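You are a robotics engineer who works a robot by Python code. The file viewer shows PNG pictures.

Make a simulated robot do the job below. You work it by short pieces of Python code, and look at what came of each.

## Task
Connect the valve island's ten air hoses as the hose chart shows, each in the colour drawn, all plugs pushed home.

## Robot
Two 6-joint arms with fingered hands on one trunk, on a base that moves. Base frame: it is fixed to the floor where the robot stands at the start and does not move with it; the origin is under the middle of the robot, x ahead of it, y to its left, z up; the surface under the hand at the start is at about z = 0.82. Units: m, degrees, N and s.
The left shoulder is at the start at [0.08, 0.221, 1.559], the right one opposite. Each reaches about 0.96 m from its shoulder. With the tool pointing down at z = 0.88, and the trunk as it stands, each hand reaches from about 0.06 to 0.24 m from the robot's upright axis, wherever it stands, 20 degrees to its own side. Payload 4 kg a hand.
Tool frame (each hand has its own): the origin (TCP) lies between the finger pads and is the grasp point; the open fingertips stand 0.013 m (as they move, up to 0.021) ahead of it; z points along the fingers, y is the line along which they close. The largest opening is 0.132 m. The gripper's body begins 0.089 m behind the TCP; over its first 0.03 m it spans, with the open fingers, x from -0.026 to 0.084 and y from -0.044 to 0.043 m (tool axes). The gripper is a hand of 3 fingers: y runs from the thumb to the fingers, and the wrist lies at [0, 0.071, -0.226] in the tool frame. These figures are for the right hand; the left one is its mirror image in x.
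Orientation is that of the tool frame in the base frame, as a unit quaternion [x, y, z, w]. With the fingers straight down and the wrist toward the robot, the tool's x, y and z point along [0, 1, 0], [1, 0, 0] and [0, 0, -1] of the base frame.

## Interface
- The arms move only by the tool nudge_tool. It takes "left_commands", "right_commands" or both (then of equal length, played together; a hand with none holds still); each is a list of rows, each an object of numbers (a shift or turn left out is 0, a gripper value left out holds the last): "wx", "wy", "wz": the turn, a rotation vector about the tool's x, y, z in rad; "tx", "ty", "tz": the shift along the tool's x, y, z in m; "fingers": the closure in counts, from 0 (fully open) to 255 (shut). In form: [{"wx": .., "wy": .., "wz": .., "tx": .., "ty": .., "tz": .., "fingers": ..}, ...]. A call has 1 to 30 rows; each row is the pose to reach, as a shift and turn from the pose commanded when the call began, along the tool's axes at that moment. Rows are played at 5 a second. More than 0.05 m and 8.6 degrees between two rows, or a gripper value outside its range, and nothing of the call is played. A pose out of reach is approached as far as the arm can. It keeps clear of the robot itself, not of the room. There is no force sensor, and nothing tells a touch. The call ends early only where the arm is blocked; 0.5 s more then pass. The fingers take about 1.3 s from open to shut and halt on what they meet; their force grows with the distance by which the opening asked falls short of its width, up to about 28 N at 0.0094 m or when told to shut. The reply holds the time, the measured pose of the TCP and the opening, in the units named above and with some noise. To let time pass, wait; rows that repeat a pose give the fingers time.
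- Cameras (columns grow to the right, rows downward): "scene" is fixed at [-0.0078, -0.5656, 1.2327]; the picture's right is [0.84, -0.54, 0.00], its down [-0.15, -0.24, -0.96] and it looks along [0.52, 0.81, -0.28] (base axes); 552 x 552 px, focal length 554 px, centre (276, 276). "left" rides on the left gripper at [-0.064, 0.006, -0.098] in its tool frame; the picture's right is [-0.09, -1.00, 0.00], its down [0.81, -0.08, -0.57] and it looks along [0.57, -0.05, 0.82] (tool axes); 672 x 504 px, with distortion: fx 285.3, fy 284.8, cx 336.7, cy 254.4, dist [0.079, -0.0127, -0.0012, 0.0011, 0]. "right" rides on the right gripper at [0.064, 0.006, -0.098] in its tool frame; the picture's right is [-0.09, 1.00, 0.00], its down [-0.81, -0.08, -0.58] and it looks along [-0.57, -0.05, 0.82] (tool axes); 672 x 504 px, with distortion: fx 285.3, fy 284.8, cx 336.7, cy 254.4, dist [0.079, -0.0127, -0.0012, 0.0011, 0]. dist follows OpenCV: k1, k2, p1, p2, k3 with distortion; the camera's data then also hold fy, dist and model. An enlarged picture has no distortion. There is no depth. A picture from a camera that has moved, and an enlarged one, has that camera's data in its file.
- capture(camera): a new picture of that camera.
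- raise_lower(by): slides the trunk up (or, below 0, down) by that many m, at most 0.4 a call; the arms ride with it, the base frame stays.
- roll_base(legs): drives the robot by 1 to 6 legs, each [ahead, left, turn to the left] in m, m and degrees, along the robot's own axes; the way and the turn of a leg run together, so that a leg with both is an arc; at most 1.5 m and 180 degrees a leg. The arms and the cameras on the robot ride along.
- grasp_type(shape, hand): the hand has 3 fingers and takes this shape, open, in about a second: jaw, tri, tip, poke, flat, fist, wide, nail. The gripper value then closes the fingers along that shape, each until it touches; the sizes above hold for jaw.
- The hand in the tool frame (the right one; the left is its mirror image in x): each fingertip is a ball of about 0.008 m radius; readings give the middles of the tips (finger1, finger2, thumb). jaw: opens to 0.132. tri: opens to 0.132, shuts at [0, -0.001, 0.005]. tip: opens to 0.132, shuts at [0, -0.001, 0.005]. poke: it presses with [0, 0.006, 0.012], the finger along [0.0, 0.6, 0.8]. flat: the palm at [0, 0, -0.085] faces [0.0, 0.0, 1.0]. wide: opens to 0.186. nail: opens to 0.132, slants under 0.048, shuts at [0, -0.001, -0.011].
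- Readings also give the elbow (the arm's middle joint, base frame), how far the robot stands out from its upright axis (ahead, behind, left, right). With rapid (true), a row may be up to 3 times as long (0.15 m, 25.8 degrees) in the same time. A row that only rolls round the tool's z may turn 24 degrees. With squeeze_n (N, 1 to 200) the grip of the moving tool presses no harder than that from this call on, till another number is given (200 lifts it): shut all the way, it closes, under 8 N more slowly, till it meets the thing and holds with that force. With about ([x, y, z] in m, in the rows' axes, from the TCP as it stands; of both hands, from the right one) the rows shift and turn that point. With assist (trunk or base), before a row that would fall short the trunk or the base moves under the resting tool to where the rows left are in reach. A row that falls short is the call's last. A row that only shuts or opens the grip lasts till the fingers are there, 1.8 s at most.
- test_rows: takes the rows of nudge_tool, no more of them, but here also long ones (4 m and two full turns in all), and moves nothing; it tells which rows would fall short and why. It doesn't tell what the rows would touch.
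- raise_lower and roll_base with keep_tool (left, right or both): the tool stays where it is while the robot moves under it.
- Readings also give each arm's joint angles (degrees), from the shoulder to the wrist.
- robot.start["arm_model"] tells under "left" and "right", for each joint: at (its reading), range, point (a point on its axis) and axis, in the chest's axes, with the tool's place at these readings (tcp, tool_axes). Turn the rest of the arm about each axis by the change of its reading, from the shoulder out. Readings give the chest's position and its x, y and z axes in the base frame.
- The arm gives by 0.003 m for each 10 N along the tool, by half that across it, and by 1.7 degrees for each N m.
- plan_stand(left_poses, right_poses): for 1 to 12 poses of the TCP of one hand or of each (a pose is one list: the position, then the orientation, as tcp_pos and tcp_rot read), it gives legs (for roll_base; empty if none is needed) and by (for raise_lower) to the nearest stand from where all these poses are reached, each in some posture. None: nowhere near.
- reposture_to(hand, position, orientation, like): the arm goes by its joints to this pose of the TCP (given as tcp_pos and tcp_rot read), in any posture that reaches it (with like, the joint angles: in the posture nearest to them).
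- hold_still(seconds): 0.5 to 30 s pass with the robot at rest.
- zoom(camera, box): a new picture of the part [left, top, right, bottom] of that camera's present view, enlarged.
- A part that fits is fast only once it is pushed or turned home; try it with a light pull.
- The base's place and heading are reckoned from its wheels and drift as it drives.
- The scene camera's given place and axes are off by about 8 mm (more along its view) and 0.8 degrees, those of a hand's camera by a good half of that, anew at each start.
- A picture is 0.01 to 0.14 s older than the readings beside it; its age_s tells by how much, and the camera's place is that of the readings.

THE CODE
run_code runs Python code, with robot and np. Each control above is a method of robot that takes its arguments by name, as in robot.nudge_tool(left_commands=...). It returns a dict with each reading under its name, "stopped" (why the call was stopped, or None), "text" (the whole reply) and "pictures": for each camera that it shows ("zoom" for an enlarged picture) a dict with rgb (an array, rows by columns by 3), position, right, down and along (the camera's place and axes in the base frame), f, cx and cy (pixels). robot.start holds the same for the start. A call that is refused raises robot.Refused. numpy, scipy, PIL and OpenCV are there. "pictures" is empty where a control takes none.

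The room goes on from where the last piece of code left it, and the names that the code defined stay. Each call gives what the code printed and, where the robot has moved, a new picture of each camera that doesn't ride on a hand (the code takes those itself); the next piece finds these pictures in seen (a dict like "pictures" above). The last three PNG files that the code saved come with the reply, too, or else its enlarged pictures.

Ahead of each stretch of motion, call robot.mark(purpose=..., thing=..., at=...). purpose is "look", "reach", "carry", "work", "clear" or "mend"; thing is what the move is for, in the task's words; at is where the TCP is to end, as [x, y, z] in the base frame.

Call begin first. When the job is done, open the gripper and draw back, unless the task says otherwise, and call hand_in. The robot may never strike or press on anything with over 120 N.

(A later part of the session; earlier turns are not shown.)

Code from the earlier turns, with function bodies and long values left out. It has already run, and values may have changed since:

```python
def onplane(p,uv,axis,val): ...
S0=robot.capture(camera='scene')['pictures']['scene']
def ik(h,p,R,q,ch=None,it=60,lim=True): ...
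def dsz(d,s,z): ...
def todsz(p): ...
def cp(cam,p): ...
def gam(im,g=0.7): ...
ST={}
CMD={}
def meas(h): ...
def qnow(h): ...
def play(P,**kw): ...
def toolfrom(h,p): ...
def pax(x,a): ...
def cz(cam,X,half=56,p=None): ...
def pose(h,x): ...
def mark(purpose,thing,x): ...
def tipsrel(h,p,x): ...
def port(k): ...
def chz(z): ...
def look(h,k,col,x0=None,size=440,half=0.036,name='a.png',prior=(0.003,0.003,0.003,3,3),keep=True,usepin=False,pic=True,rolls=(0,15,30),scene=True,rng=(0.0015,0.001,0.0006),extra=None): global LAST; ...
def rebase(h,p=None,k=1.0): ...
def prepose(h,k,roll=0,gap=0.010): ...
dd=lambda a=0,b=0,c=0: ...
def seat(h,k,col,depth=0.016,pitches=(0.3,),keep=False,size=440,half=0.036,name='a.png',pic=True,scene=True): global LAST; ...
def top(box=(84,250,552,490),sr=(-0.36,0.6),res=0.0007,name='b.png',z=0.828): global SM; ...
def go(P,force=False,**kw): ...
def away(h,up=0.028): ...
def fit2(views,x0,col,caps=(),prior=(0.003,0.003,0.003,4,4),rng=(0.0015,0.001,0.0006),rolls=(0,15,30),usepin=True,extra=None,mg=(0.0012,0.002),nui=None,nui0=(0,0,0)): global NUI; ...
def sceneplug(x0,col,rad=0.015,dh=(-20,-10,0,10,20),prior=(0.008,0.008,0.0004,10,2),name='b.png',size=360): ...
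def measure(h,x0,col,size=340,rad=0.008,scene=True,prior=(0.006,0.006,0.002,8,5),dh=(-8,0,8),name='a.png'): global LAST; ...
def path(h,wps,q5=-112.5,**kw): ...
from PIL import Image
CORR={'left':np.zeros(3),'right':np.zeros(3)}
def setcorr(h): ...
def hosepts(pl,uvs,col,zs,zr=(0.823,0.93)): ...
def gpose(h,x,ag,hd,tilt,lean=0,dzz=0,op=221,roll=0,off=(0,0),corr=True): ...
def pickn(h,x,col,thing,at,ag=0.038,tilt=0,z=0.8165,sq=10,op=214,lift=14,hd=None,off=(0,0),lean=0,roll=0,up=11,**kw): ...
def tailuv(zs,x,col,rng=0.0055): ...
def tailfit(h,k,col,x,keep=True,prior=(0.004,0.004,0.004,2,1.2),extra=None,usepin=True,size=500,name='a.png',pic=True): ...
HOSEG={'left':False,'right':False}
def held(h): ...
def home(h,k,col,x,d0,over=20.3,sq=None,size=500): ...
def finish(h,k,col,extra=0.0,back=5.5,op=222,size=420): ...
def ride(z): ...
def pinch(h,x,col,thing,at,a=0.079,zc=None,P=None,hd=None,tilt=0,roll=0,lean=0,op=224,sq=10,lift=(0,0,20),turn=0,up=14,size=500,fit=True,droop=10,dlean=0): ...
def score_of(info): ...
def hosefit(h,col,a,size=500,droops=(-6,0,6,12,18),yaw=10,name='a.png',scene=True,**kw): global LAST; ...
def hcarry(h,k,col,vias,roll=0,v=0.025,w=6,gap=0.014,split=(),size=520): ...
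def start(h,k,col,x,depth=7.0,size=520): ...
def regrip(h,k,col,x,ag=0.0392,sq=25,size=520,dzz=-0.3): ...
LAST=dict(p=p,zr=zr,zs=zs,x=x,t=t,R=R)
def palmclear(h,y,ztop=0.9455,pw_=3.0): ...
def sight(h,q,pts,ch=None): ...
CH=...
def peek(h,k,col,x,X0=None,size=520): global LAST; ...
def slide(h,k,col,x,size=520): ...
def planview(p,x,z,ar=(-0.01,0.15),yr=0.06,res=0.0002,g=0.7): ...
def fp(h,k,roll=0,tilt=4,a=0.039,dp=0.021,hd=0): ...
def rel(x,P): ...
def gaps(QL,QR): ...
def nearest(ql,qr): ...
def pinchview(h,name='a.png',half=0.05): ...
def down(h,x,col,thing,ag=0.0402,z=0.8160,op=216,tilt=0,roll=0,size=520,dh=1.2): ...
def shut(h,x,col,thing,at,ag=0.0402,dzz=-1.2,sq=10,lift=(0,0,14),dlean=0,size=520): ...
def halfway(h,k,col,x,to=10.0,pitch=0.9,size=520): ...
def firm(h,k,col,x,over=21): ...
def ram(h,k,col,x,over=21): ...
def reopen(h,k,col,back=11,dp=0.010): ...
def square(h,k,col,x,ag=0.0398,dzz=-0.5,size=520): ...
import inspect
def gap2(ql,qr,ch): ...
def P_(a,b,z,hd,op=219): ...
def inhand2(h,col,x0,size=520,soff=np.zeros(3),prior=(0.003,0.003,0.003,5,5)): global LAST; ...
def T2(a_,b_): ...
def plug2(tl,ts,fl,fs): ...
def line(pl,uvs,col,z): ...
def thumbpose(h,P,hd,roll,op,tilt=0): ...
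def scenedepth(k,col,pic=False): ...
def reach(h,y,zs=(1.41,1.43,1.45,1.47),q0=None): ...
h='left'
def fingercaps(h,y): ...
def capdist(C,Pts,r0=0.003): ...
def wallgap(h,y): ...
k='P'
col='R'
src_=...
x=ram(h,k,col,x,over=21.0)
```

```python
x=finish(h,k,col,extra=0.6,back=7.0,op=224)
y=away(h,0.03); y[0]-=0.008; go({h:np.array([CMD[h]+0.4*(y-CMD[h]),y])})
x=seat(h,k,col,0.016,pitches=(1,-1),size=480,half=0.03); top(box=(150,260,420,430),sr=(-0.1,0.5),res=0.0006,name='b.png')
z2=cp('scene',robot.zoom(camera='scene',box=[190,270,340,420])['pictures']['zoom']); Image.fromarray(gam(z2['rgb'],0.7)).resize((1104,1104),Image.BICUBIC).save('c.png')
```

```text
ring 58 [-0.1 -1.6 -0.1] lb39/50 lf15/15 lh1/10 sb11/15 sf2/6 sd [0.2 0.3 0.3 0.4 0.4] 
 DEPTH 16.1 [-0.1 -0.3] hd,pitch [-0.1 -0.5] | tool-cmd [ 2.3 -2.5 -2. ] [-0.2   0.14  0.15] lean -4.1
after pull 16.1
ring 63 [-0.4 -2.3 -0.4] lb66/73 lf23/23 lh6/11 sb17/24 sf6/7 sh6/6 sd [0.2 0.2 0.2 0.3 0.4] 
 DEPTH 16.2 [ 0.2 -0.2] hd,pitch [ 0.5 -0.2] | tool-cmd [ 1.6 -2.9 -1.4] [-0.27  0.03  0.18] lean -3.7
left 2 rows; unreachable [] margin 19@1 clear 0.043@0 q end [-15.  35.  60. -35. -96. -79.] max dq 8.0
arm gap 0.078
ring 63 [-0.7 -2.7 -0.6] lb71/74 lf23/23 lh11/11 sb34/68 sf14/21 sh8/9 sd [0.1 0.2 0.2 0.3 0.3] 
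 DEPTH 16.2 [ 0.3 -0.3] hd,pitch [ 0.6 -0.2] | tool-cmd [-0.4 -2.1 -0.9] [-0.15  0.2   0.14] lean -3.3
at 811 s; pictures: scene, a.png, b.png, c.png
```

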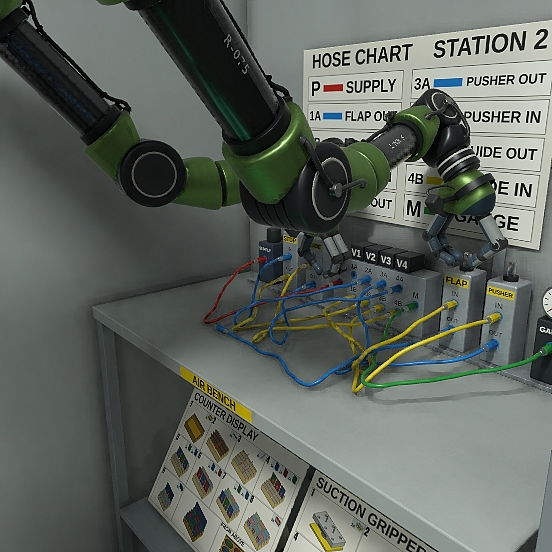

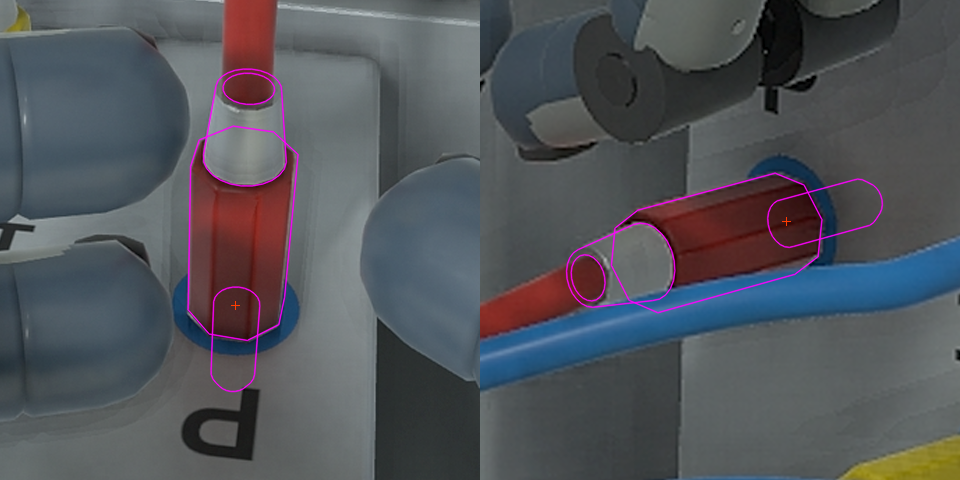

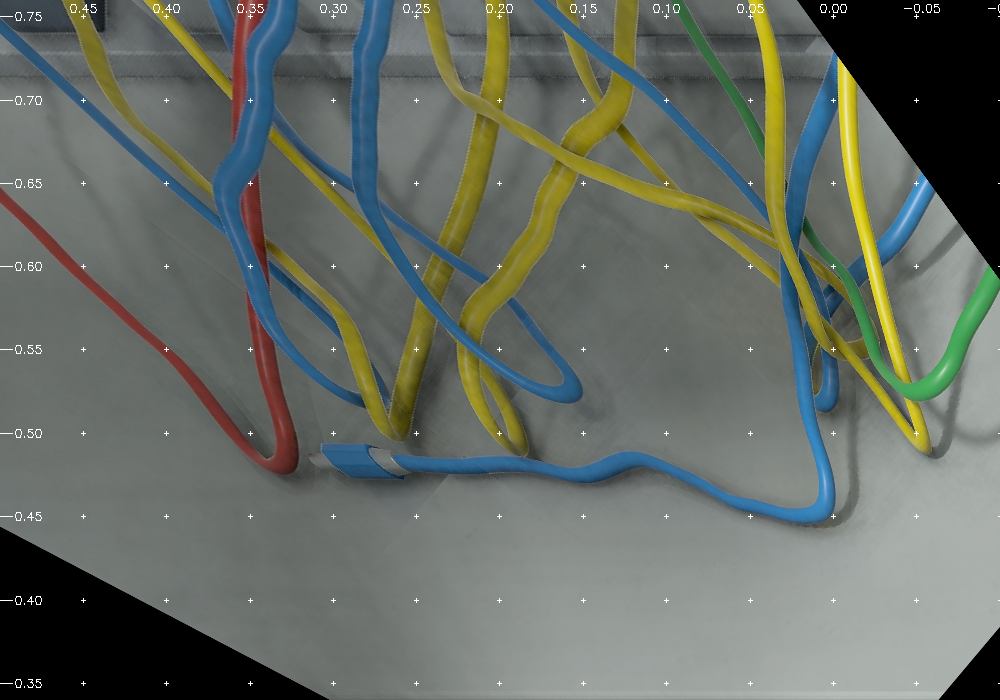

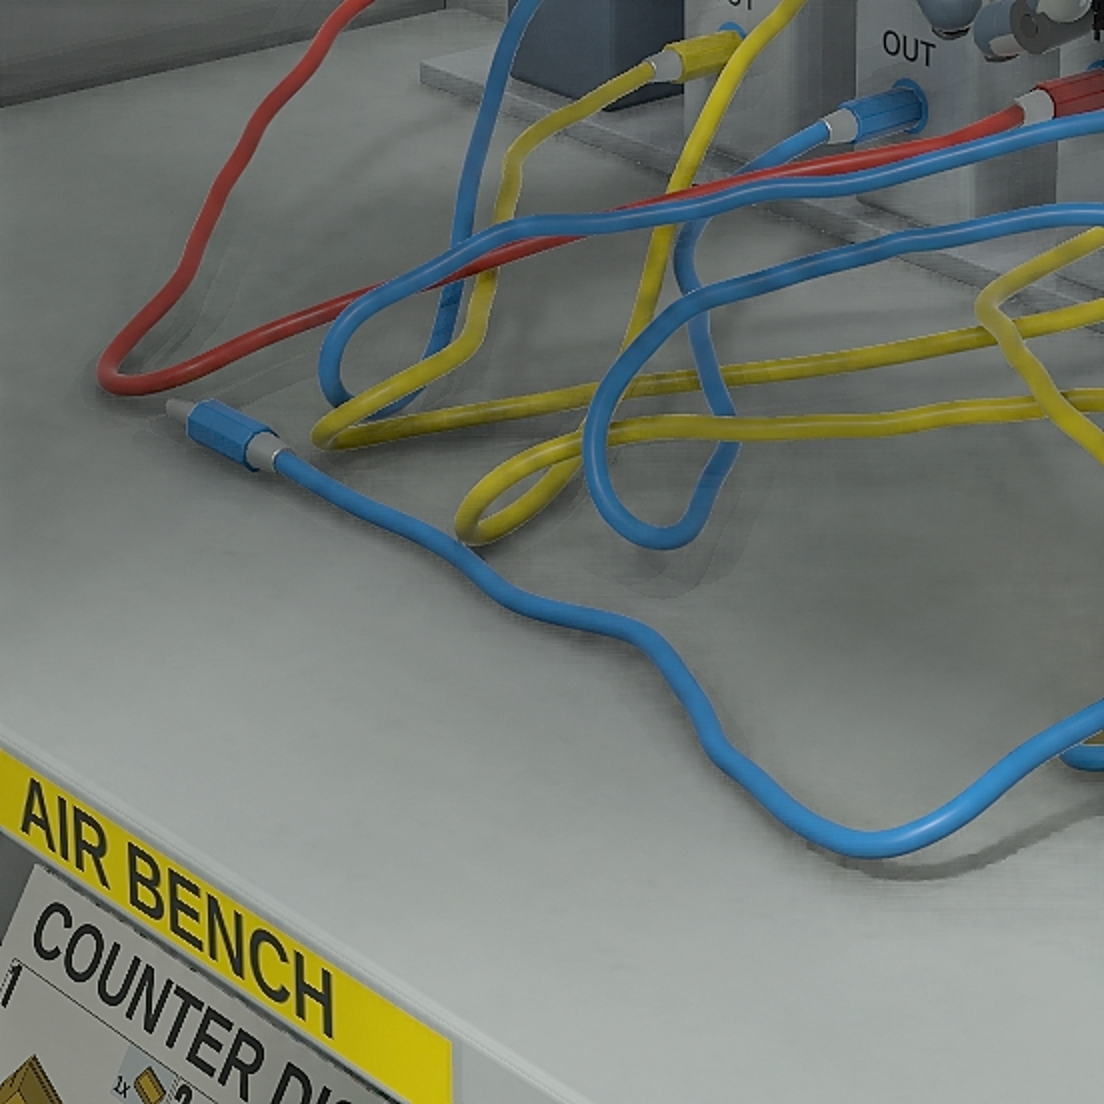

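```python
xb=sceneplug([0.482,0.318,0.827,89,0.5],'B',name='a.png',rad=0.01,dh=(-8,0,8))
def plugpts(k_): return np.array([port(k_)-[a_,0,0] for a_ in np.linspace(0,0.036,10)])
for hh,rolls in (('left',(-20,-25,-30)),('right',(-10,-5,0,5))):
    for r_ in rolls:
        y_=fp(hh,'1A',r_,dp=0.016); y_[6]=238; y2=y_.copy(); y2[6]=224
        print(hh,r_,[(k_,round(capdist(fingercaps(hh,y_),plugpts(k_),0.006)*1000,1),round(capdist(fingercaps(hh,y2),plugpts(k_),0.006)*1000,1)) for k_ in ('2A','P','3A')],reach(hh,fp(hh,'1A',r_),zs=(1.37,1.40,1.43,1.47),q0=None if hh=='left' else [-30,40,50,-40,-80,-70]))
print()
for a_ in (0.040,0.085):
    for hd_ in (60,75,88):
        for r_ in (0,-5):
            G=gpose('left',xb,a_,hd_,0,roll=r_); G[2]=0.816; print('left',a_,hd_,r_,reach('left',G,zs=(1.43,1.48,1.52,1.56)))
    G=gpose('right',xb,a_,89,0); G[2]=0.816; print('right',a_,reach('right',G,zs=(1.37,1.40,1.43),q0=[-50,25,70,-40,-80,-110]))
```

```text
[ 0.4851  0.3136  0.8271 90.1344  0.7852 12.4518] sp9/21 sb63/70 sf22/23 sh11/11 sd [0.6 0.8 0.4 0.3 0.3]
left -20 [('2A', np.float64(1.7), np.float64(1.8)), ('P', np.float64(15.4), np.float64(12.4)), ('3A', np.float64(32.3), np.float64(29.1))] 1.37:  59/-101 c0.024 | 1.40:  55/ -96 c0.024 | 1.43:  49/ -91 c0.024 | 1.47:  39/ -84 c0.024
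left -25 [('2A', np.float64(4.8), np.float64(4.9)), ('P', np.float64(13.3), np.float64(10.4)), ('3A', np.float64(34.6), np.float64(31.8))] 1.37:  61/-100 c0.024 | 1.40:  56/ -95 c0.024 | 1.43:  51/ -90 c0.024 | 1.47:  41/ -82 c0.024
left -30 [('2A', np.float64(8.0), np.float64(7.6)), ('P', np.float64(11.0), np.float64(8.1)), ('3A', np.float64(37.2), np.float64(34.8))] 1.37:  61/ -99 c0.024 | 1.40:  57/ -94 c0.024 | 1.43:  51/ -89 c0.024 | 1.47:  42/ -81 c0.024
right -10 [('2A', np.float64(5.4), np.float64(2.5)), ('P', np.float64(3.1), np.float64(1.8)), ('3A', np.float64(35.4), np.float64(33.1))] 1.37: -- | 1.40: -- | 1.43: -- | 1.47: --
right -5 [('2A', np.float64(3.4), np.float64(0.5)), ('P', np.float64(6.2), np.float64(5.4)), ('3A', np.float64(30.1), np.float64(28.2))] 1.37: -- | 1.40: -- | 1.43: -- | 1.47: --
right 0 [('2A', np.float64(1.2), np.float64(-1.7)), ('P', np.float64(9.3), np.float64(8.9)), ('3A', np.float64(24.7), np.float64(22.6))] 1.37: -- | 1.40: -- | 1.43: -- | 1.47: --
right 5 [('2A', np.float64(-1.2), np.float64(-4.0)), ('P', np.float64(12.4), np.float64(12.4)), ('3A', np.float64(19.3), np.float64(16.9))] 1.37: -- | 1.40: -- | 1.43: -- | 1.47: --

left 0.04 60 0 1.43:  79/-128 c0.080 | 1.48:  69/-120 c0.080 | 1.52:  59/-112 c0.080 | 1.56:  45/-103 c0.080
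left 0.04 60 -5 1.43:  84/-125 c0.079 | 1.48:  74/-117 c0.079 | 1.52:  65/-110 c0.079 | 1.56:  53/-101 c0.079
left 0.04 75 0 1.43:  78/-131 c0.080 | 1.48:  68/-122 c0.080 | 1.52:  57/-114 c0.080 | 1.56:  43/-104 c0.080
left 0.04 75 -5 1.43:  83/-128 c0.079 | 1.48:  73/-119 c0.079 | 1.52:  64/-111 c0.079 | 1.56:  52/-103 c0.079
left 0.04 88 0 1.43:  78/-131 c0.080 | 1.48:  68/-122 c0.080 | 1.52:  57/-114 c0.080 | 1.56:  43/-104 c0.080
left 0.04 88 -5 1.43:  83/-128 c0.079 | 1.48:  73/-119 c0.079 | 1.52:  64/-112 c0.079 | 1.56:  52/-103 c0.079
right 0.04 1.37:  78/ -74 c0.080 | 1.40:  73/ -69 c0.080 | 1.43:  67/ -65 c0.080
left 0.085 60 0 1.43:  77/-129 c0.080 | 1.48:  67/-120 c0.080 | 1.52:  56/-112 c0.080 | 1.56:  41/-102 c0.080
left 0.085 60 -5 1.43:  82/-126 c0.079 | 1.48:  72/-118 c0.079 | 1.52:  62/-110 c0.079 | 1.56:  50/-101 c0.079
left 0.085 75 0 1.43:  76/-131 c0.080 | 1.48:  66/-122 c0.080 | 1.52:  55/-113 c0.080 | 1.56:  40/-103 c0.080
left 0.085 75 -5 1.43:  82/-128 c0.079 | 1.48:  72/-119 c0.079 | 1.52:  62/-111 c0.079 | 1.56:  49/-102 c0.079
left 0.085 88 0 1.43:  77/-130 c0.080 | 1.48:  66/-121 c0.080 | 1.52:  55/-113 c0.080 | 1.56:  40/-103 c0.080
left 0.085 88 -5 1.43:  82/-127 c0.079 | 1.48:  72/-118 c0.079 | 1.52:  62/-111 c0.079 | 1.56:  49/-102 c0.079
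right 0.085 1.37:  86/ -74 c0.080 | 1.40:  81/ -70 c0.080 | 1.43:  76/ -65 c0.080
at 811 s; pictures: a.png
```

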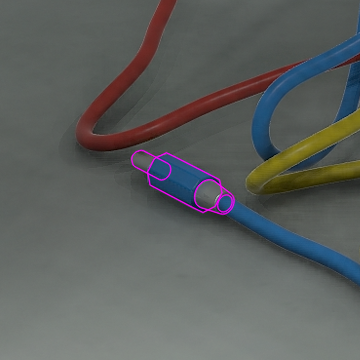

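```python
h='left'
for P,hd_ in (((0.47,0.085),62),((0.44,0.125),68),((0.424,0.18),72),((0.42,0.225),75)):
    G=gpose(h,np.r_[P,0.8305,hd_,0],0,hd_,0,op=224,roll=-4); print(P,reach(h,G,zs=(1.51,1.53,1.55,1.57),q0=[-30,20,70,-10,-100,-10]))
for r_,tl in ((-25,4),(-28,4),(-28,8)): print('1A',r_,tl,reach(h,fp(h,'1A',r_,tilt=tl),zs=(1.47,1.49,1.51)))
print(ST['trunk travel left (down, up)'])
pts=[port('1A'),[0.42,0.23,0.83],[0.47,0.08,0.83]]
for zt in (1.47,1.55): print(zt,np.array(sight('right',qnow('right'),pts,chz(zt))))
ch=chz(1.55); G=gpose(h,np.r_[0.47,0.085,0.8305,62,0],0,62,0,op=224,roll=-4); ql,e=ik(h,*pose(h,G),[-30,20,70,-10,-100,-10],ch); print('gap',gap2(ql,qnow('right'),ch),ql.round(0))
```

```text
(0.47, 0.085) 1.51:  52/-111 c0.084 | 1.53:  46/-106 c0.084 | 1.55:  37/-100 c0.084 | 1.57:  21/ -90 c0.084
(0.44, 0.125) 1.51:  66/-115 c0.084 | 1.53:  60/-111 c0.084 | 1.55:  54/-106 c0.084 | 1.57:  47/-101 c0.084
(0.424, 0.18) 1.51:  74/-117 c0.084 | 1.53:  70/-113 c0.084 | 1.55:  64/-109 c0.084 | 1.57:  58/-105 c0.084
(0.42, 0.225) 1.51:  78/-117 c0.084 | 1.53:  73/-114 c0.084 | 1.55:  68/-110 c0.084 | 1.57:  63/-106 c0.084
1A -25 4 1.47:  41/ -82 c0.024 | 1.49:  34/ -77 c0.024 | 1.51:  22/ -70 c0.024
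1A -28 4 1.47:  41/ -82 c0.024 | 1.49:  34/ -77 c0.024 | 1.51:  23/ -70 c0.024
1A -28 8 1.47:  48/ -81 c0.039 | 1.49:  43/ -77 c0.039 | 1.51:  36/ -72 c0.039
[-0.682, 0.158]
1.47 [0.076 0.156 0.159]
1.55 [0.147 0.224 0.231]
gap 0.12404094397883599 [ -31.   27.   37.    2. -100.    3.]
at 811 s; pictures: none, as the robot has not moved
```

```python
G=gpose(h,np.r_[0.468,0.085,0.8305,62,0],0,62,0,op=218,roll=-4,corr=False); hov=G.copy(); hov[2]=0.858
mark('reach','blue hose',G); ride(1.545)
X=path(h,[[0.58,0.15,0.98,25,3,-5,220,0],[0.48,0.095,0.90,55,0,-4,218,0],hov],v=0.035,w=7); print(X[:,7].round(0)); go({h:X})
p=robot.capture(camera=h)['pictures'][h]; pl=cp(h,p); t,R=toolfrom(h,p); print('tool-cmd',(todsz(t-pose(h,CMD[h])[0])*1000).round(1),((todsz(meas(h)[0])-CMD[h][:3])*1000).round(1)); Image.fromarray(gam(p['rgb'],0.7)).resize((1344,1008),Image.BICUBIC).save('b.png')
zs=cz('scene',dsz(0.47,0.11,0.835),half=46,p=S0); Image.fromarray(gam(zs['rgb'],0.7)).resize((1104,1104),Image.BICUBIC).save('c.png')
```

```text
trunk 1.5435 [array([ 1.1, -0. ,  1. ]), array([ 0.3, -0.2,  3.4])]
[ 0.  0.  1.  5. 10. 14. 17. 19. 19. 16. 12.  9.  8.]
left 13 rows; unreachable [] margin 2@7 clear 0.065@0 q end [ -34.   16.   63.   -0. -109.    7.] max dq 10.0
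arm gap 0.059
tool-cmd [-0.   1.4  0.4] [ 0.5 -0.2  2. ]
at 816 s; pictures: scene, b.png, c.png
```

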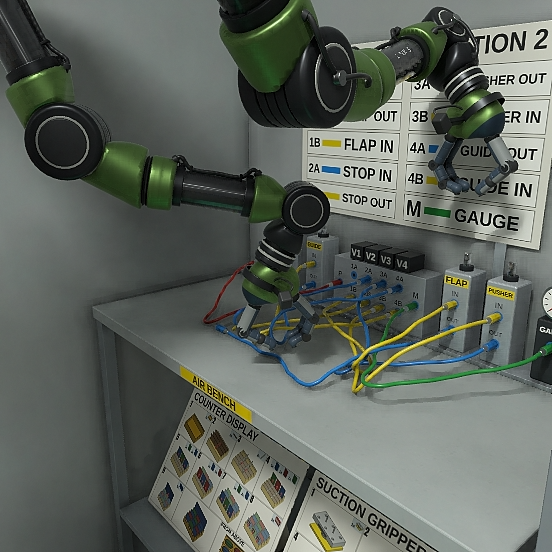

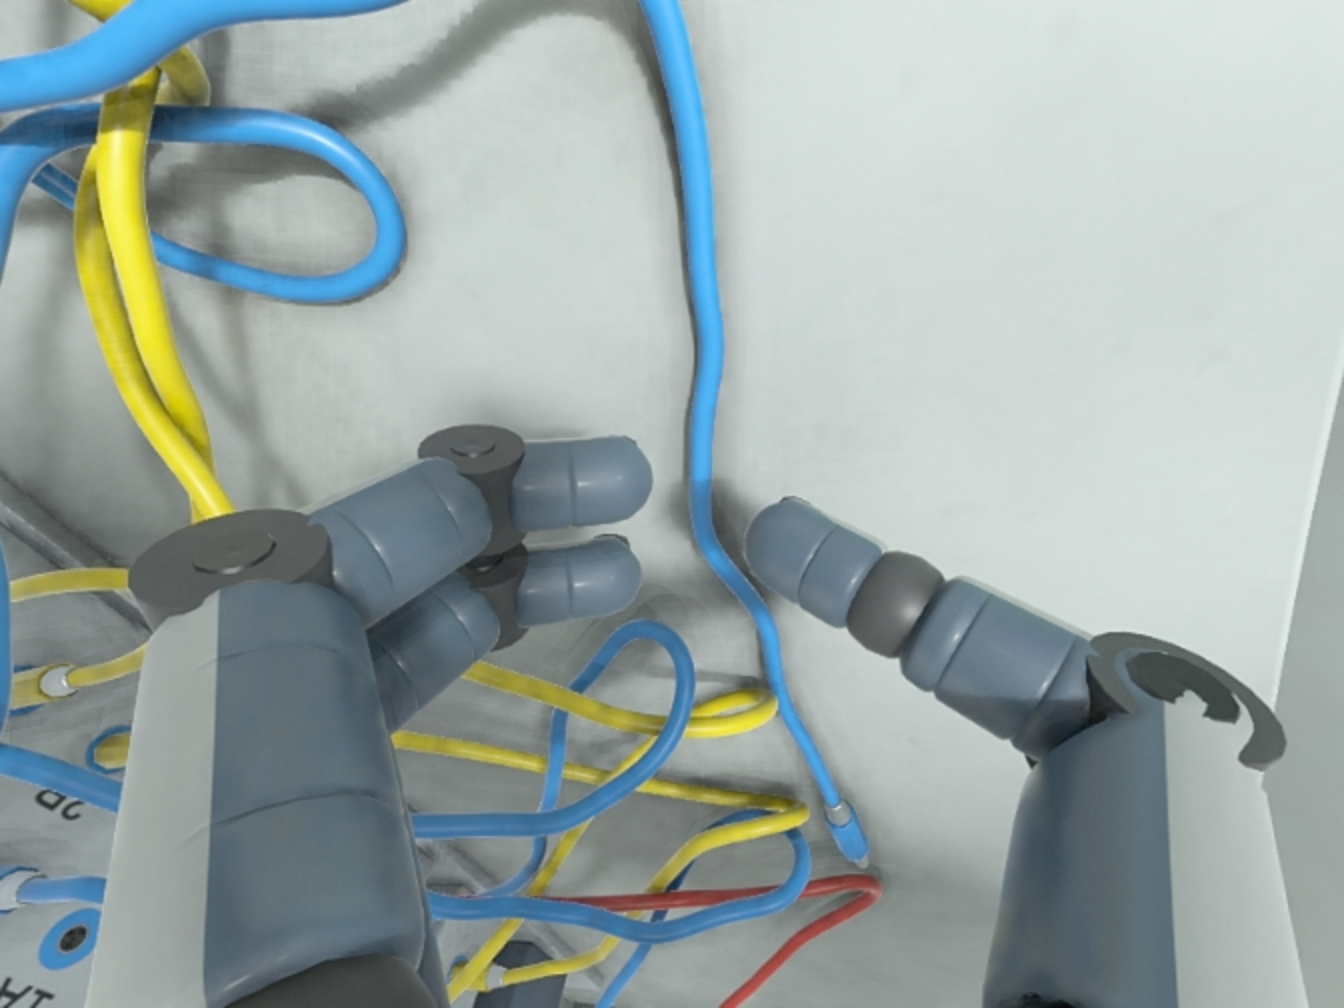

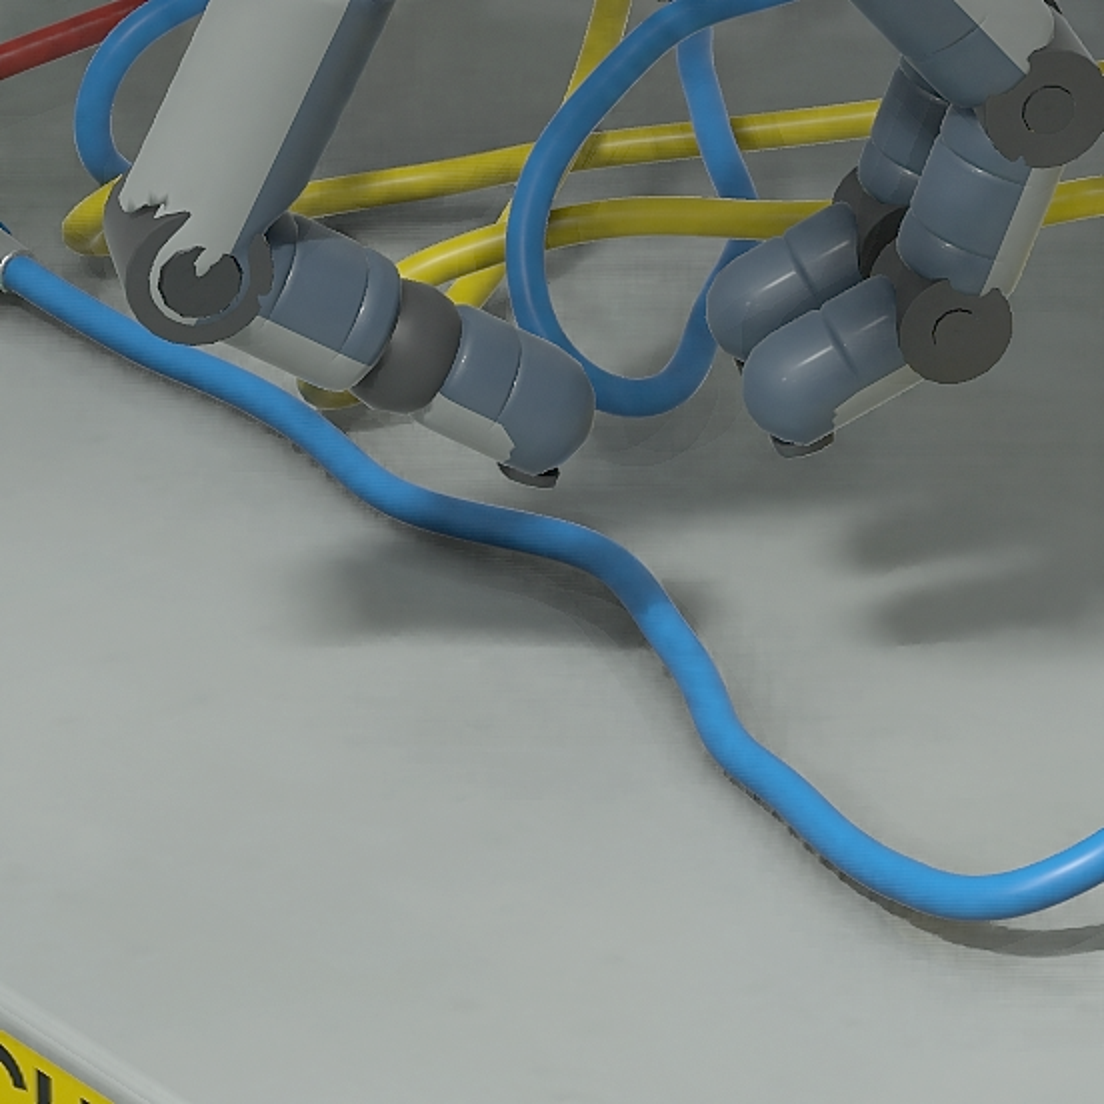

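```python
o=hosepts(pl,[(342,50),(351,110),(355,170),(350,225),(353,265),(372,297),(384,320)],'B',zs,zr=(0.823,0.845))
o=hosepts(pl,[(320,314),(342,345)],'B',zs,zr=(0.823,0.87))
```

```text
(np.int64(342), np.int64(49)) [([0.4511, 0.0221, 0.828], 'dia 6.2')]
(np.int64(350), np.int64(110)) [([0.4552, 0.0407, 0.8275], 'dia 6.2')]
(np.int64(355), np.int64(170)) [([0.4617, 0.064, 0.827], 'dia 6.0')]
(np.int64(350), np.int64(225)) [([0.4734, 0.0891, 0.8295], 'dia 5.7')]
(np.int64(352), np.int64(265)) [([0.4813, 0.1132, 0.8305], 'dia 6.0')]
(np.int64(372), np.int64(296)) [([0.4795, 0.1417, 0.827], 'dia 5.6')]
(np.int64(385), np.int64(320)) [([0.4786, 0.1653, 0.826], 'dia 6.1')]
(np.int64(320), np.int64(314)) [([0.5122, 0.1404, 0.8375], 'dia 5.7')]
(np.int64(342), np.int64(345)) [([0.4968, 0.1483, 0.856], 'dia 5.2')]
at 816 s; pictures: none, as the robot has not moved
```

```python
W=[[0.4655,0.071,0.835,65,0,-2,220,0],[0.4645,0.068,0.819,66,0,-2,222,0]]
X1=path(h,W,v=0.014,w=6,auto=False)
W2=[[0.445,0.085,0.819,68,0,-2,226,0],[0.428,0.12,0.819,70,0,-2,226,0],[0.419,0.165,0.819,72,0,-2.5,226,0],[0.417,0.215,0.819,75,0,-3,226,0]]
X2=path(h,W2,v=0.016,w=6,auto=False,start=X1[-1]); X=np.vstack([X1,X2]); mark('reach','blue hose',X[-1]); go({h:X}); print(ST[h+'_fingertips'],((todsz(meas(h)[0])-CMD[h][:3])*1000).round(1))
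p=robot.capture(camera=h)['pictures'][h]; Image.fromarray(gam(p['rgb'],0.7)).save('b.png')
zs=cz('scene',dsz(0.43,0.24,0.835),half=46,p=S0); Image.fromarray(gam(zs['rgb'],0.7)).resize((900,900),Image.BICUBIC).save('c.png')
```

```text
left 17 rows; unreachable [] margin 3@16 clear 0.083@16 q end [ -17.    6.   69.    2. -112.    2.] max dq 11.0
[[-0.0119, 0.0148, -0.0112], [0.0116, 0.0158, -0.0111], [-0.0003, -0.0156, -0.0116]] [0.2 0.3 1.2]
at 820 s; pictures: scene, b.png, c.png
```

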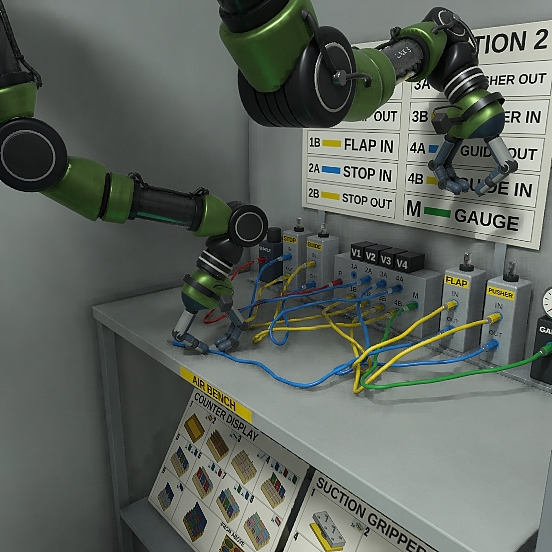

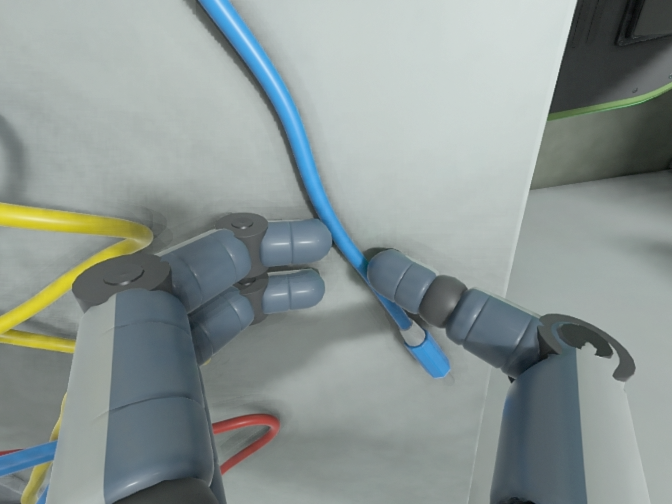

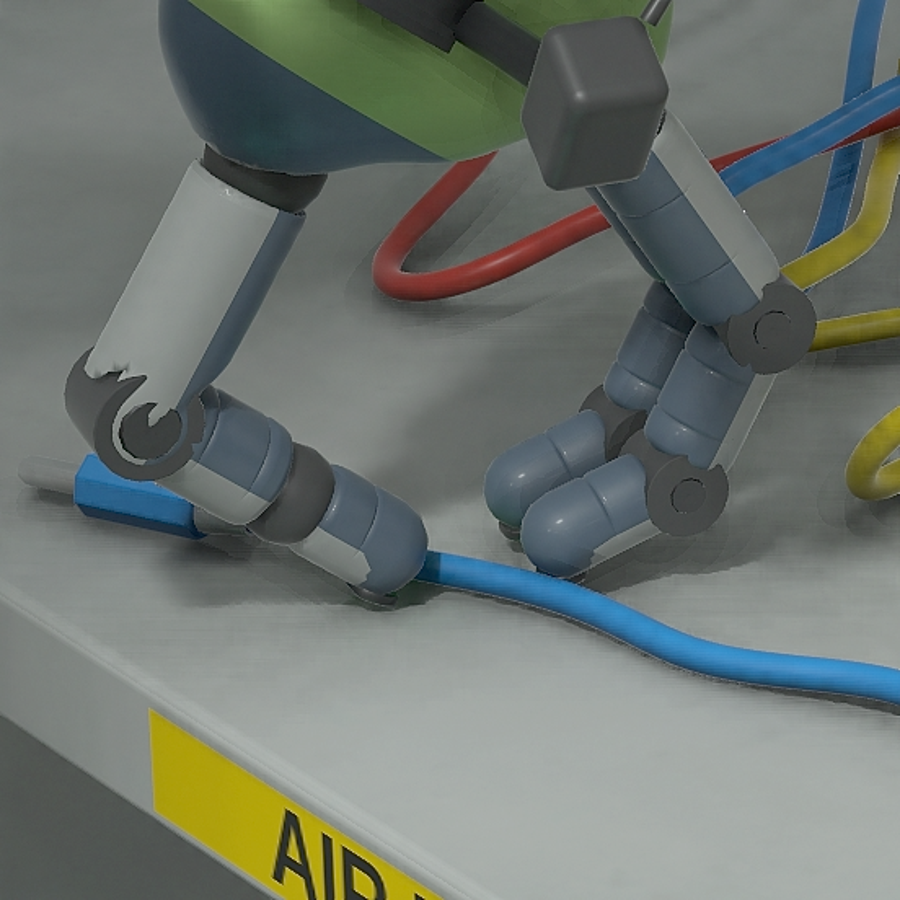

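```python
pl=cp(h,p); T=todsz(onplane(pl,(451,383),2,0.828)); F=todsz(onplane(pl,(407,326),2,0.828)); v=T-F; print(T,F)
x=measure(h,np.r_[T,np.degrees(np.arctan2(v[1],v[0])),0],'B',size=460,rad=0.008,dh=(-5,0,5),prior=(0.006,0.006,0.003,8,5)); setcorr(h)
pl=cp(h,LAST['p']); pl['position']=pl['position']+NUI
L_=line(pl,[(398,315),(385,298),(357,262),(340,238),(322,205),(306,165)],'B',0.8275); [print(P.round(4),rel(x,P)) for P in L_]
for hd_ in (85,95,102):
    for r_ in (-3,-6):
        G=gpose(h,np.r_[pax(x,0.079)[:2],0.8285,hd_,0],0,hd_,0,op=226,roll=r_); print(hd_,r_,G[:3].round(3),reach(h,G,zs=(1.5435,),q0=qnow(h)))
```

```text
[0.3724 0.3016 0.828 ] [0.3935 0.2547 0.828 ]
lp8/22 lb49/84 lf28/28 lh11/12 sp11/33 sb44/48 sf9/12 sd [0.5 0.9 0.4 0.3 0.3] shift [ 1.2 -0.  -0.6] 
 plug [  0.3743   0.2998   0.8284 114.2986   0.6031  -4.4157] centre z 0.8281
corr [-0.8  1.  -1.5] meas-vis [-0.7  1.3 -0.3]
[0.3982 0.2472 0.8275] [ 57.7  -0.1 827.5]
[0.4044 0.236  0.8275] [ 70.5  -1.1 827.5]
[0.4118 0.2154 0.8275] [ 92.3   0.6 827.5]
[0.4175 0.2033 0.8275] [105.7   0.4 827.5]
[0.4215 0.189  0.8275] [120.4   2.5 827.5]
[0.4239 0.1746 0.8275] [134.4   6.3 827.5]
85 -3 [0.408 0.229 0.815] 1.54:  70/-111 c0.079
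85 -6 [0.408 0.229 0.815] 1.54:  73/-109 c0.078
95 -3 [0.408 0.229 0.815] 1.54:  71/-110 c0.079
95 -6 [0.408 0.229 0.815] 1.54:  74/-108 c0.078
102 -3 [0.408 0.229 0.815] 1.54:  71/-109 c0.079
102 -6 [0.408 0.229 0.815] 1.54:  74/-106 c0.078
at 820 s; pictures: a.png
```

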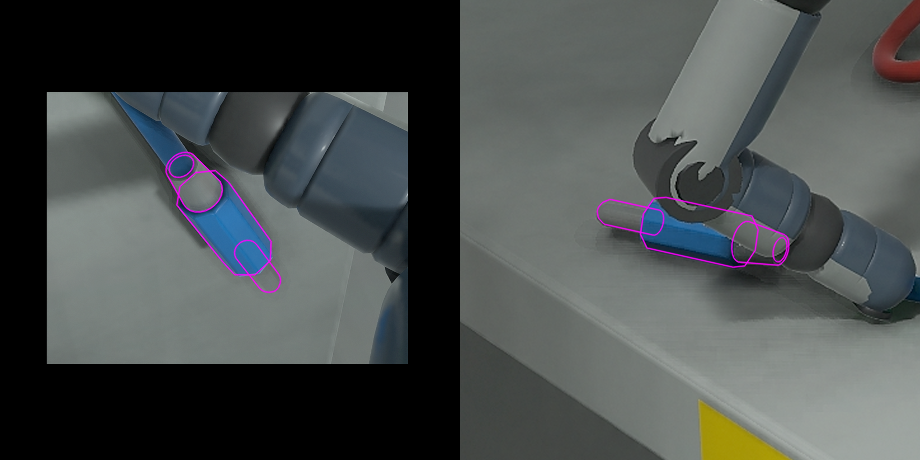

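```python
g=pax(x,0.079); G=gpose(h,np.r_[g[:2],0.8287,100,0],0,100,0,op=226,roll=-3); X=path(h,[G],v=0.012,w=7,auto=False); X[:-1,2]=np.maximum(X[:-1,2],0.819); G2=G.copy(); G2[6]=255
mark('reach','blue hose',G); go({h:np.vstack([X,G2])},squeeze_n=10); HOSEG[h]=True; print('pressed',((todsz(meas(h)[0])-G[:3])*1000).round(1),ST[h+'_fingertips'])
mark('carry','blue hose',prepose(h,'1A',26)); E=G2+dd(14,-2,24); E[3]-=8; E[7]+=7; M=G2+0.25*(E-G2); M[:2]=G2[:2]
go({h:path(h,[M,E],v=0.011,w=5,auto=False)}); print(ST[h+'_fingertips'])
x=hosefit(h,'B',0.079,size=500,droop=10); p=robot.capture(camera=h)['pictures'][h]; Image.fromarray(gam(p['rgb'],0.7)).save('b.png')
```

```text
left 7 rows; unreachable [] margin 4@0 clear 0.079@5 q end [ -12.    4.   71.   14. -109.   23.] max dq 5.0
pressed [-0.2  2.8  3.4] [[-0.012, 0.0074, -0.0095], [0.0117, 0.0057, -0.009], [0.0, -0.0101, -0.0105]]
left 5 rows; unreachable [] margin 6@1 clear 0.083@0 q end [ -14.    0.   80.    9. -109.   17.] max dq 4.0
[[-0.012, 0.0062, -0.01], [0.0121, 0.0058, -0.0099], [0.0005, -0.0076, -0.0124]]
lp6/13 lb67/68 lf25/27 lh3/12 sd [0.2 0.9 0.6 0.3 0.5] [  0.4015   0.3051   0.8379 101.1591  -8.4296  13.3944]
in hand: tip [ 77.  -16.8  -0.7] dir [ 0.977 -0.182  0.112]
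at 824 s; pictures: scene, a.png, b.png
```

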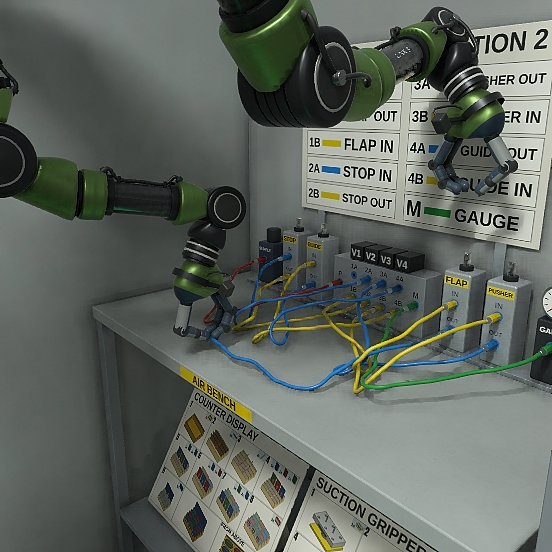

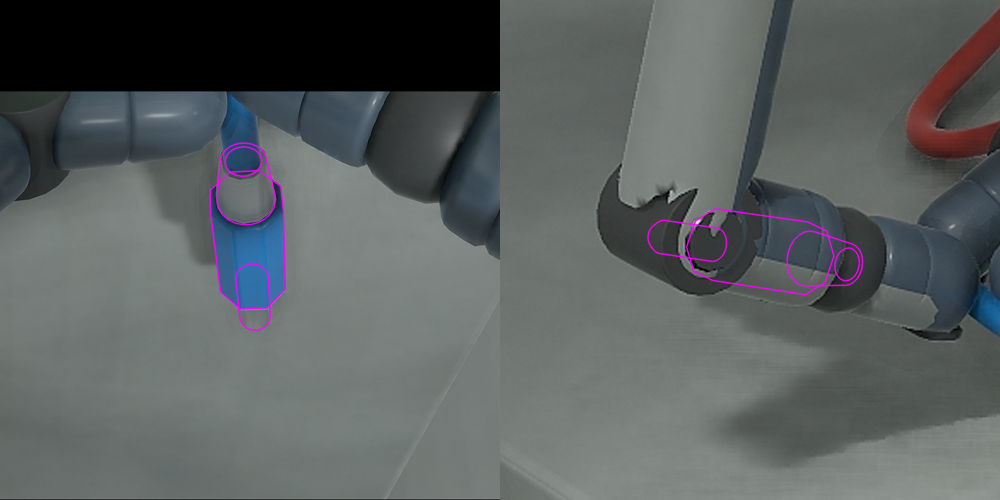

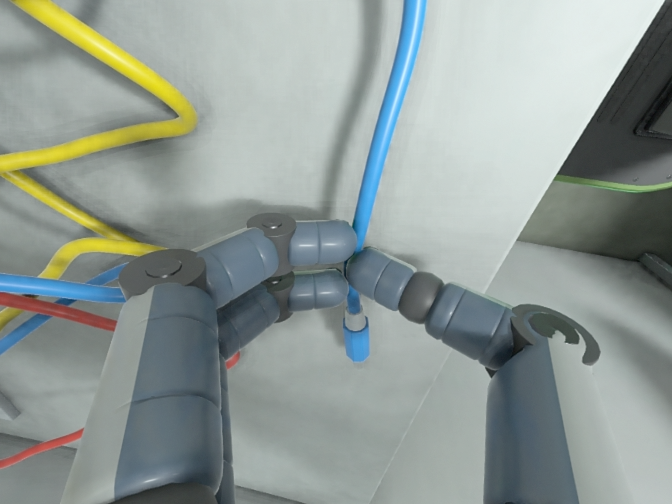

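```python
k='1A'; col='B'; rebase(h,p); pre=prepose(h,k,26,0.015); dzt=CH['p'][2]-1.485; H=pre.copy(); H[2]+=dzt; print(pre.round(3))
X=path(h,[[0.44,0.215,0.90,76,6,-6,255,0],[0.51,0.19,0.955,42,10,-14,255,0],[0.59,0.173,0.972,8,8,-22,255,0],H],v=0.028,w=7); print(X[:,7].round(0)); assert X[-1,7]<0.05
go({h:X}); print(ST[h+'_fingertips']); ride(1.485); print(ST[h+'_fingertips'])
x=look(h,k,col,usepin=True,prior=(0.004,0.004,0.004,5,5),rolls=(22,7,37),size=520,half=0.045,rng=(0.003,0.0018,0.001,0.0006))
```

```text
[  0.64    0.164   0.907  -6.571  10.859 -26.    255.      0.   ]
[ 8. 10. 12. 14. 14. 14. 12.  9.  6.  2.  0.  0.  0.  0.  0.  0.  0.  0.]
left 18 rows; unreachable [] margin 2@2 clear 0.110@0 q end [-13.  22.  72. -15. -85. -82.] max dq 9.0
[[-0.012, 0.0062, -0.01], [0.0121, 0.0058, -0.0099], [0.0005, -0.0076, -0.0124]]
trunk 1.4835 [array([ 1.5, -0.5,  3.9]), array([0.2, 0.3, 8.2])]
[[-0.012, 0.0062, -0.01], [0.0121, 0.0058, -0.0099], [0.0005, -0.0076, -0.0124]]
ring 78 [-0.8 -3.1 -0.4] lp15/15 lb60/72 lf27/29 lh11/13 sp8/22 sb12/43 sd [0.2 0.1 0.1 0.2 0.2] 
 tip-port [-18.    0.9   2.8] hd,pitch,roll [ 4.1 -1.1 33.5] | vs model [-2.8  4.5  0.4  4.1 -1.6] | tool-cmd [-0.2 -3.5  3.8] [-0.05  0.12  0.17] lean -3.3
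at 829 s; pictures: scene, a.png
```

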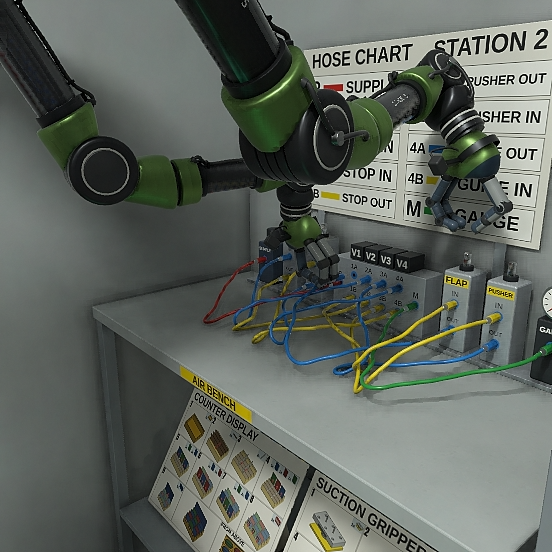

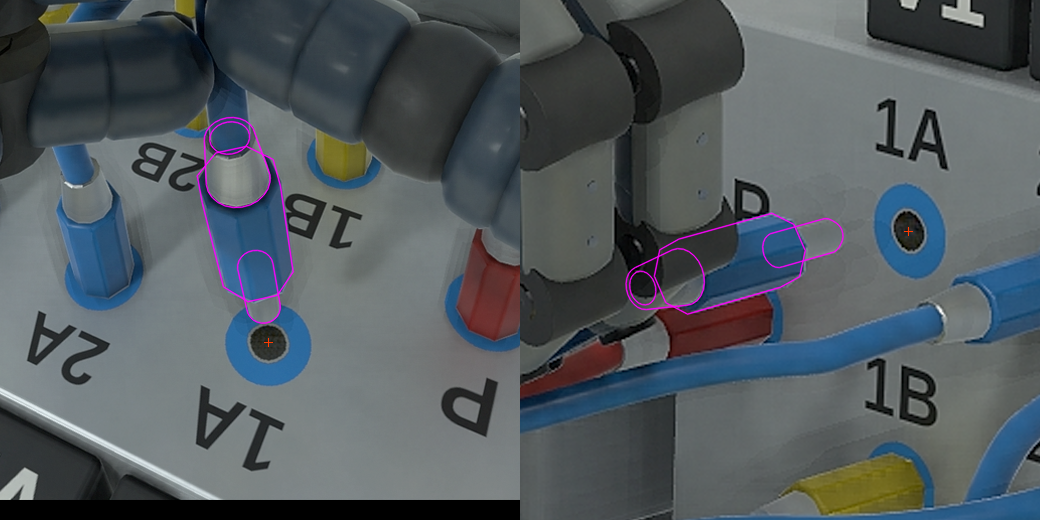

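```python
x=start(h,k,col,x,depth=8.5)
```

```text
left 6 rows; unreachable [] margin 34@0 clear 0.099@5 q end [-11.  25.  65. -14. -79. -86.] max dq 2.0
[[-0.012, 0.0062, -0.01], [0.0121, 0.0058, -0.0099], [0.0005, -0.0076, -0.0124]]
ring 64 [-1.3 -3.1 -0.6] lb43/72 lf27/28 lh5/13 sb19/39 sd [0.2 0.3 0.2 0.5 0.4] 
 tip-port [ 5.2  0.1 -0. ] hd,pitch,roll [ 0.4 -0.5 24.7] | vs model [-2.5  1.   0.6  0.5 -1.1] | tool-cmd [-1.1 -4.3  3.5] [-0.17 -0.14  0.18] lean -2.8
at 831 s; pictures: scene, a.png
```

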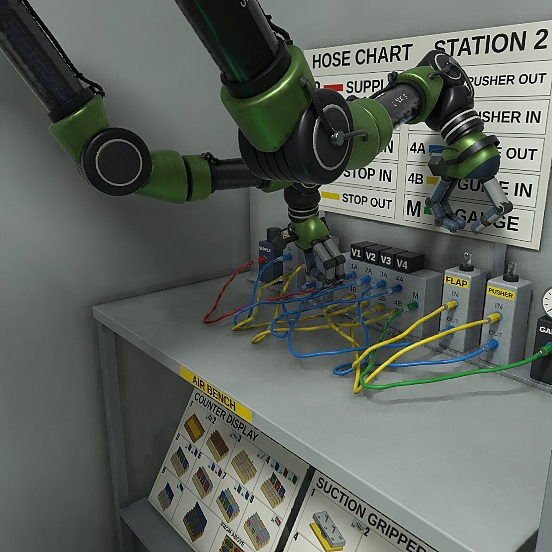

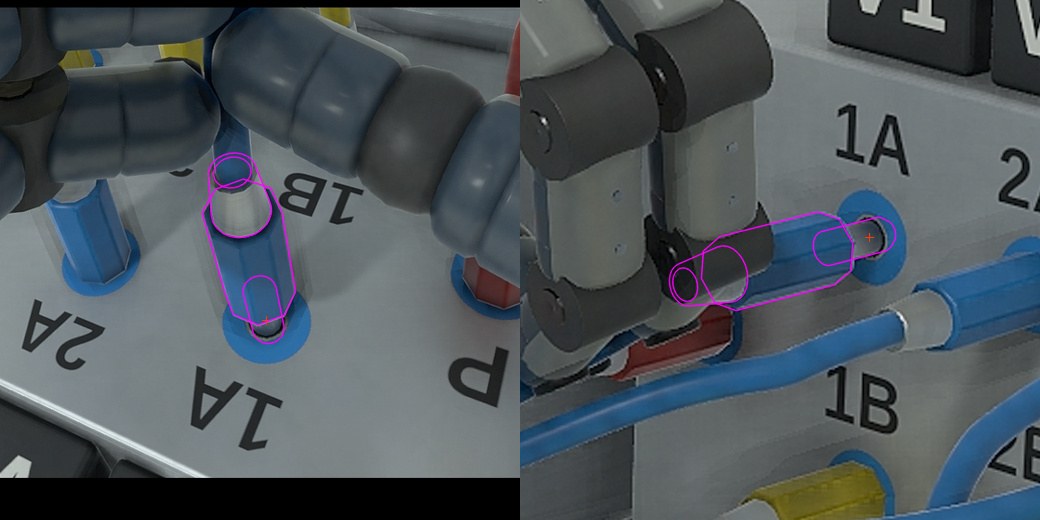

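```python
c0=CMD[h].copy(); play({h:np.array([c0+dd(1.8)])}); LAST['t']=LAST['t']+dsz(0.0018,0,0)
x=slide(h,k,col,x)
```

```text
left 5 rows; unreachable [] margin 34@3 clear 0.054@4 q end [-11.  36.  48. -16. -79. -75.] max dq 5.0
[[-0.0117, 0.0163, -0.0106], [0.013, 0.0165, -0.0105], [0.0002, -0.0172, -0.0113]]
ring 64 [-1.5 -2.6 -1.1] lb24/72 lf21/23 lh11/11 sh0/4 sd [0.5 0.3 0.3 0.4 0.6] 
 DEPTH 8.1 [-0.  0.] hd,pitch [-0.9  2.4] | tool-cmd [ 0.3 -3.7  2.1] [-0.03 -0.29 -0.02] lean -3.7
tips [[53.3, -16.5, 2.8], [28.7, -16.4, 5.0], [40.6, 14.1, -10.1]]
at 833 s; pictures: scene, a.png
```

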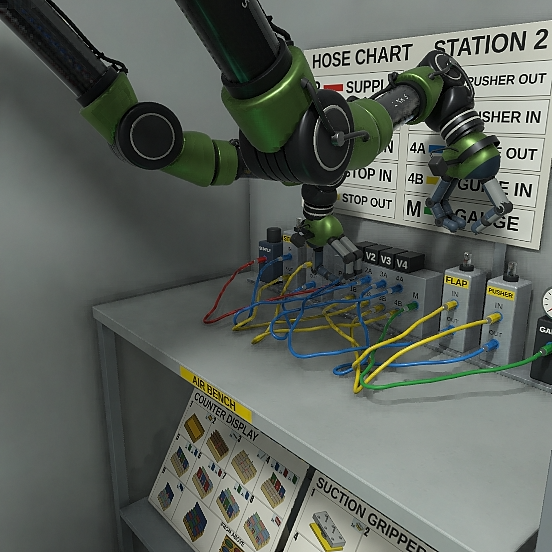

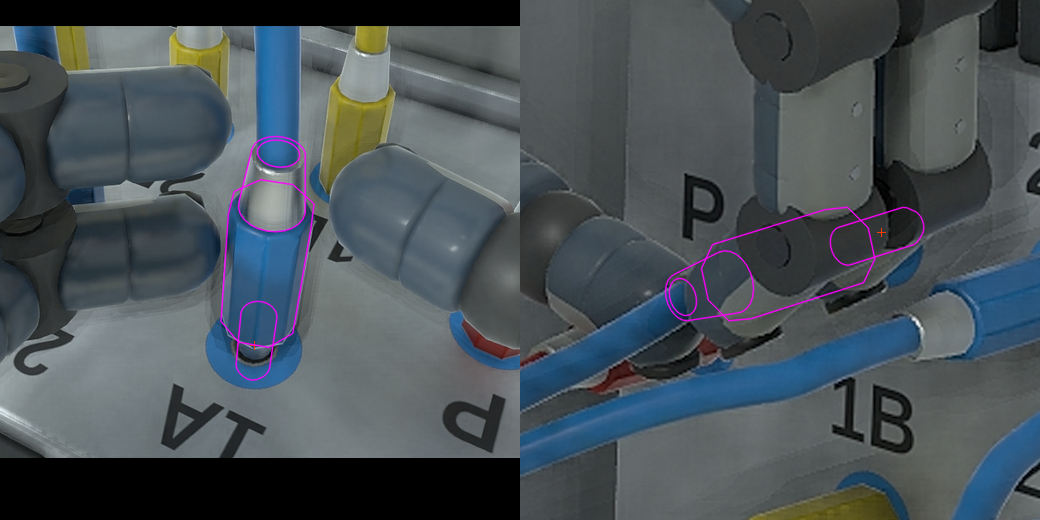

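```python
src_=inspect.getsource(seat).replace("rolls=(22.5,0)","rolls=(22.5,0,11,34)").replace("def seat(","def seat4(")
exec(src_,globals()); x=seat4(h,k,col,0.0075,pitches=(5,3,1),size=520,half=0.04,keep=True); CORR[h]=CMD[h][:3]-todsz(LAST['t']); print(x[5])
print('tips',tipsrel(h,dict(LAST['p'],position=LAST['p']['position']+LAST['t']-toolfrom(h,LAST['p'])[0]),x).round(1).tolist())
```

```text
ring 64 [-1.5 -2.6 -1.1] lb27/72 lf22/24 lh11/11 sh1/2 sd [0.4 0.3 0.3 0.4 0.5] 
 DEPTH 8.6 [-0.1  0. ] hd,pitch [-0.7  3. ] | tool-cmd [ 0.3 -3.7  2.1] [-0.03 -0.29 -0.02] lean -3.7
54.88326091032603
tips [[53.9, -16.3, 3.4], [29.2, -16.2, 5.4], [41.2, 14.3, -9.6]]
at 833 s; pictures: a.png
```

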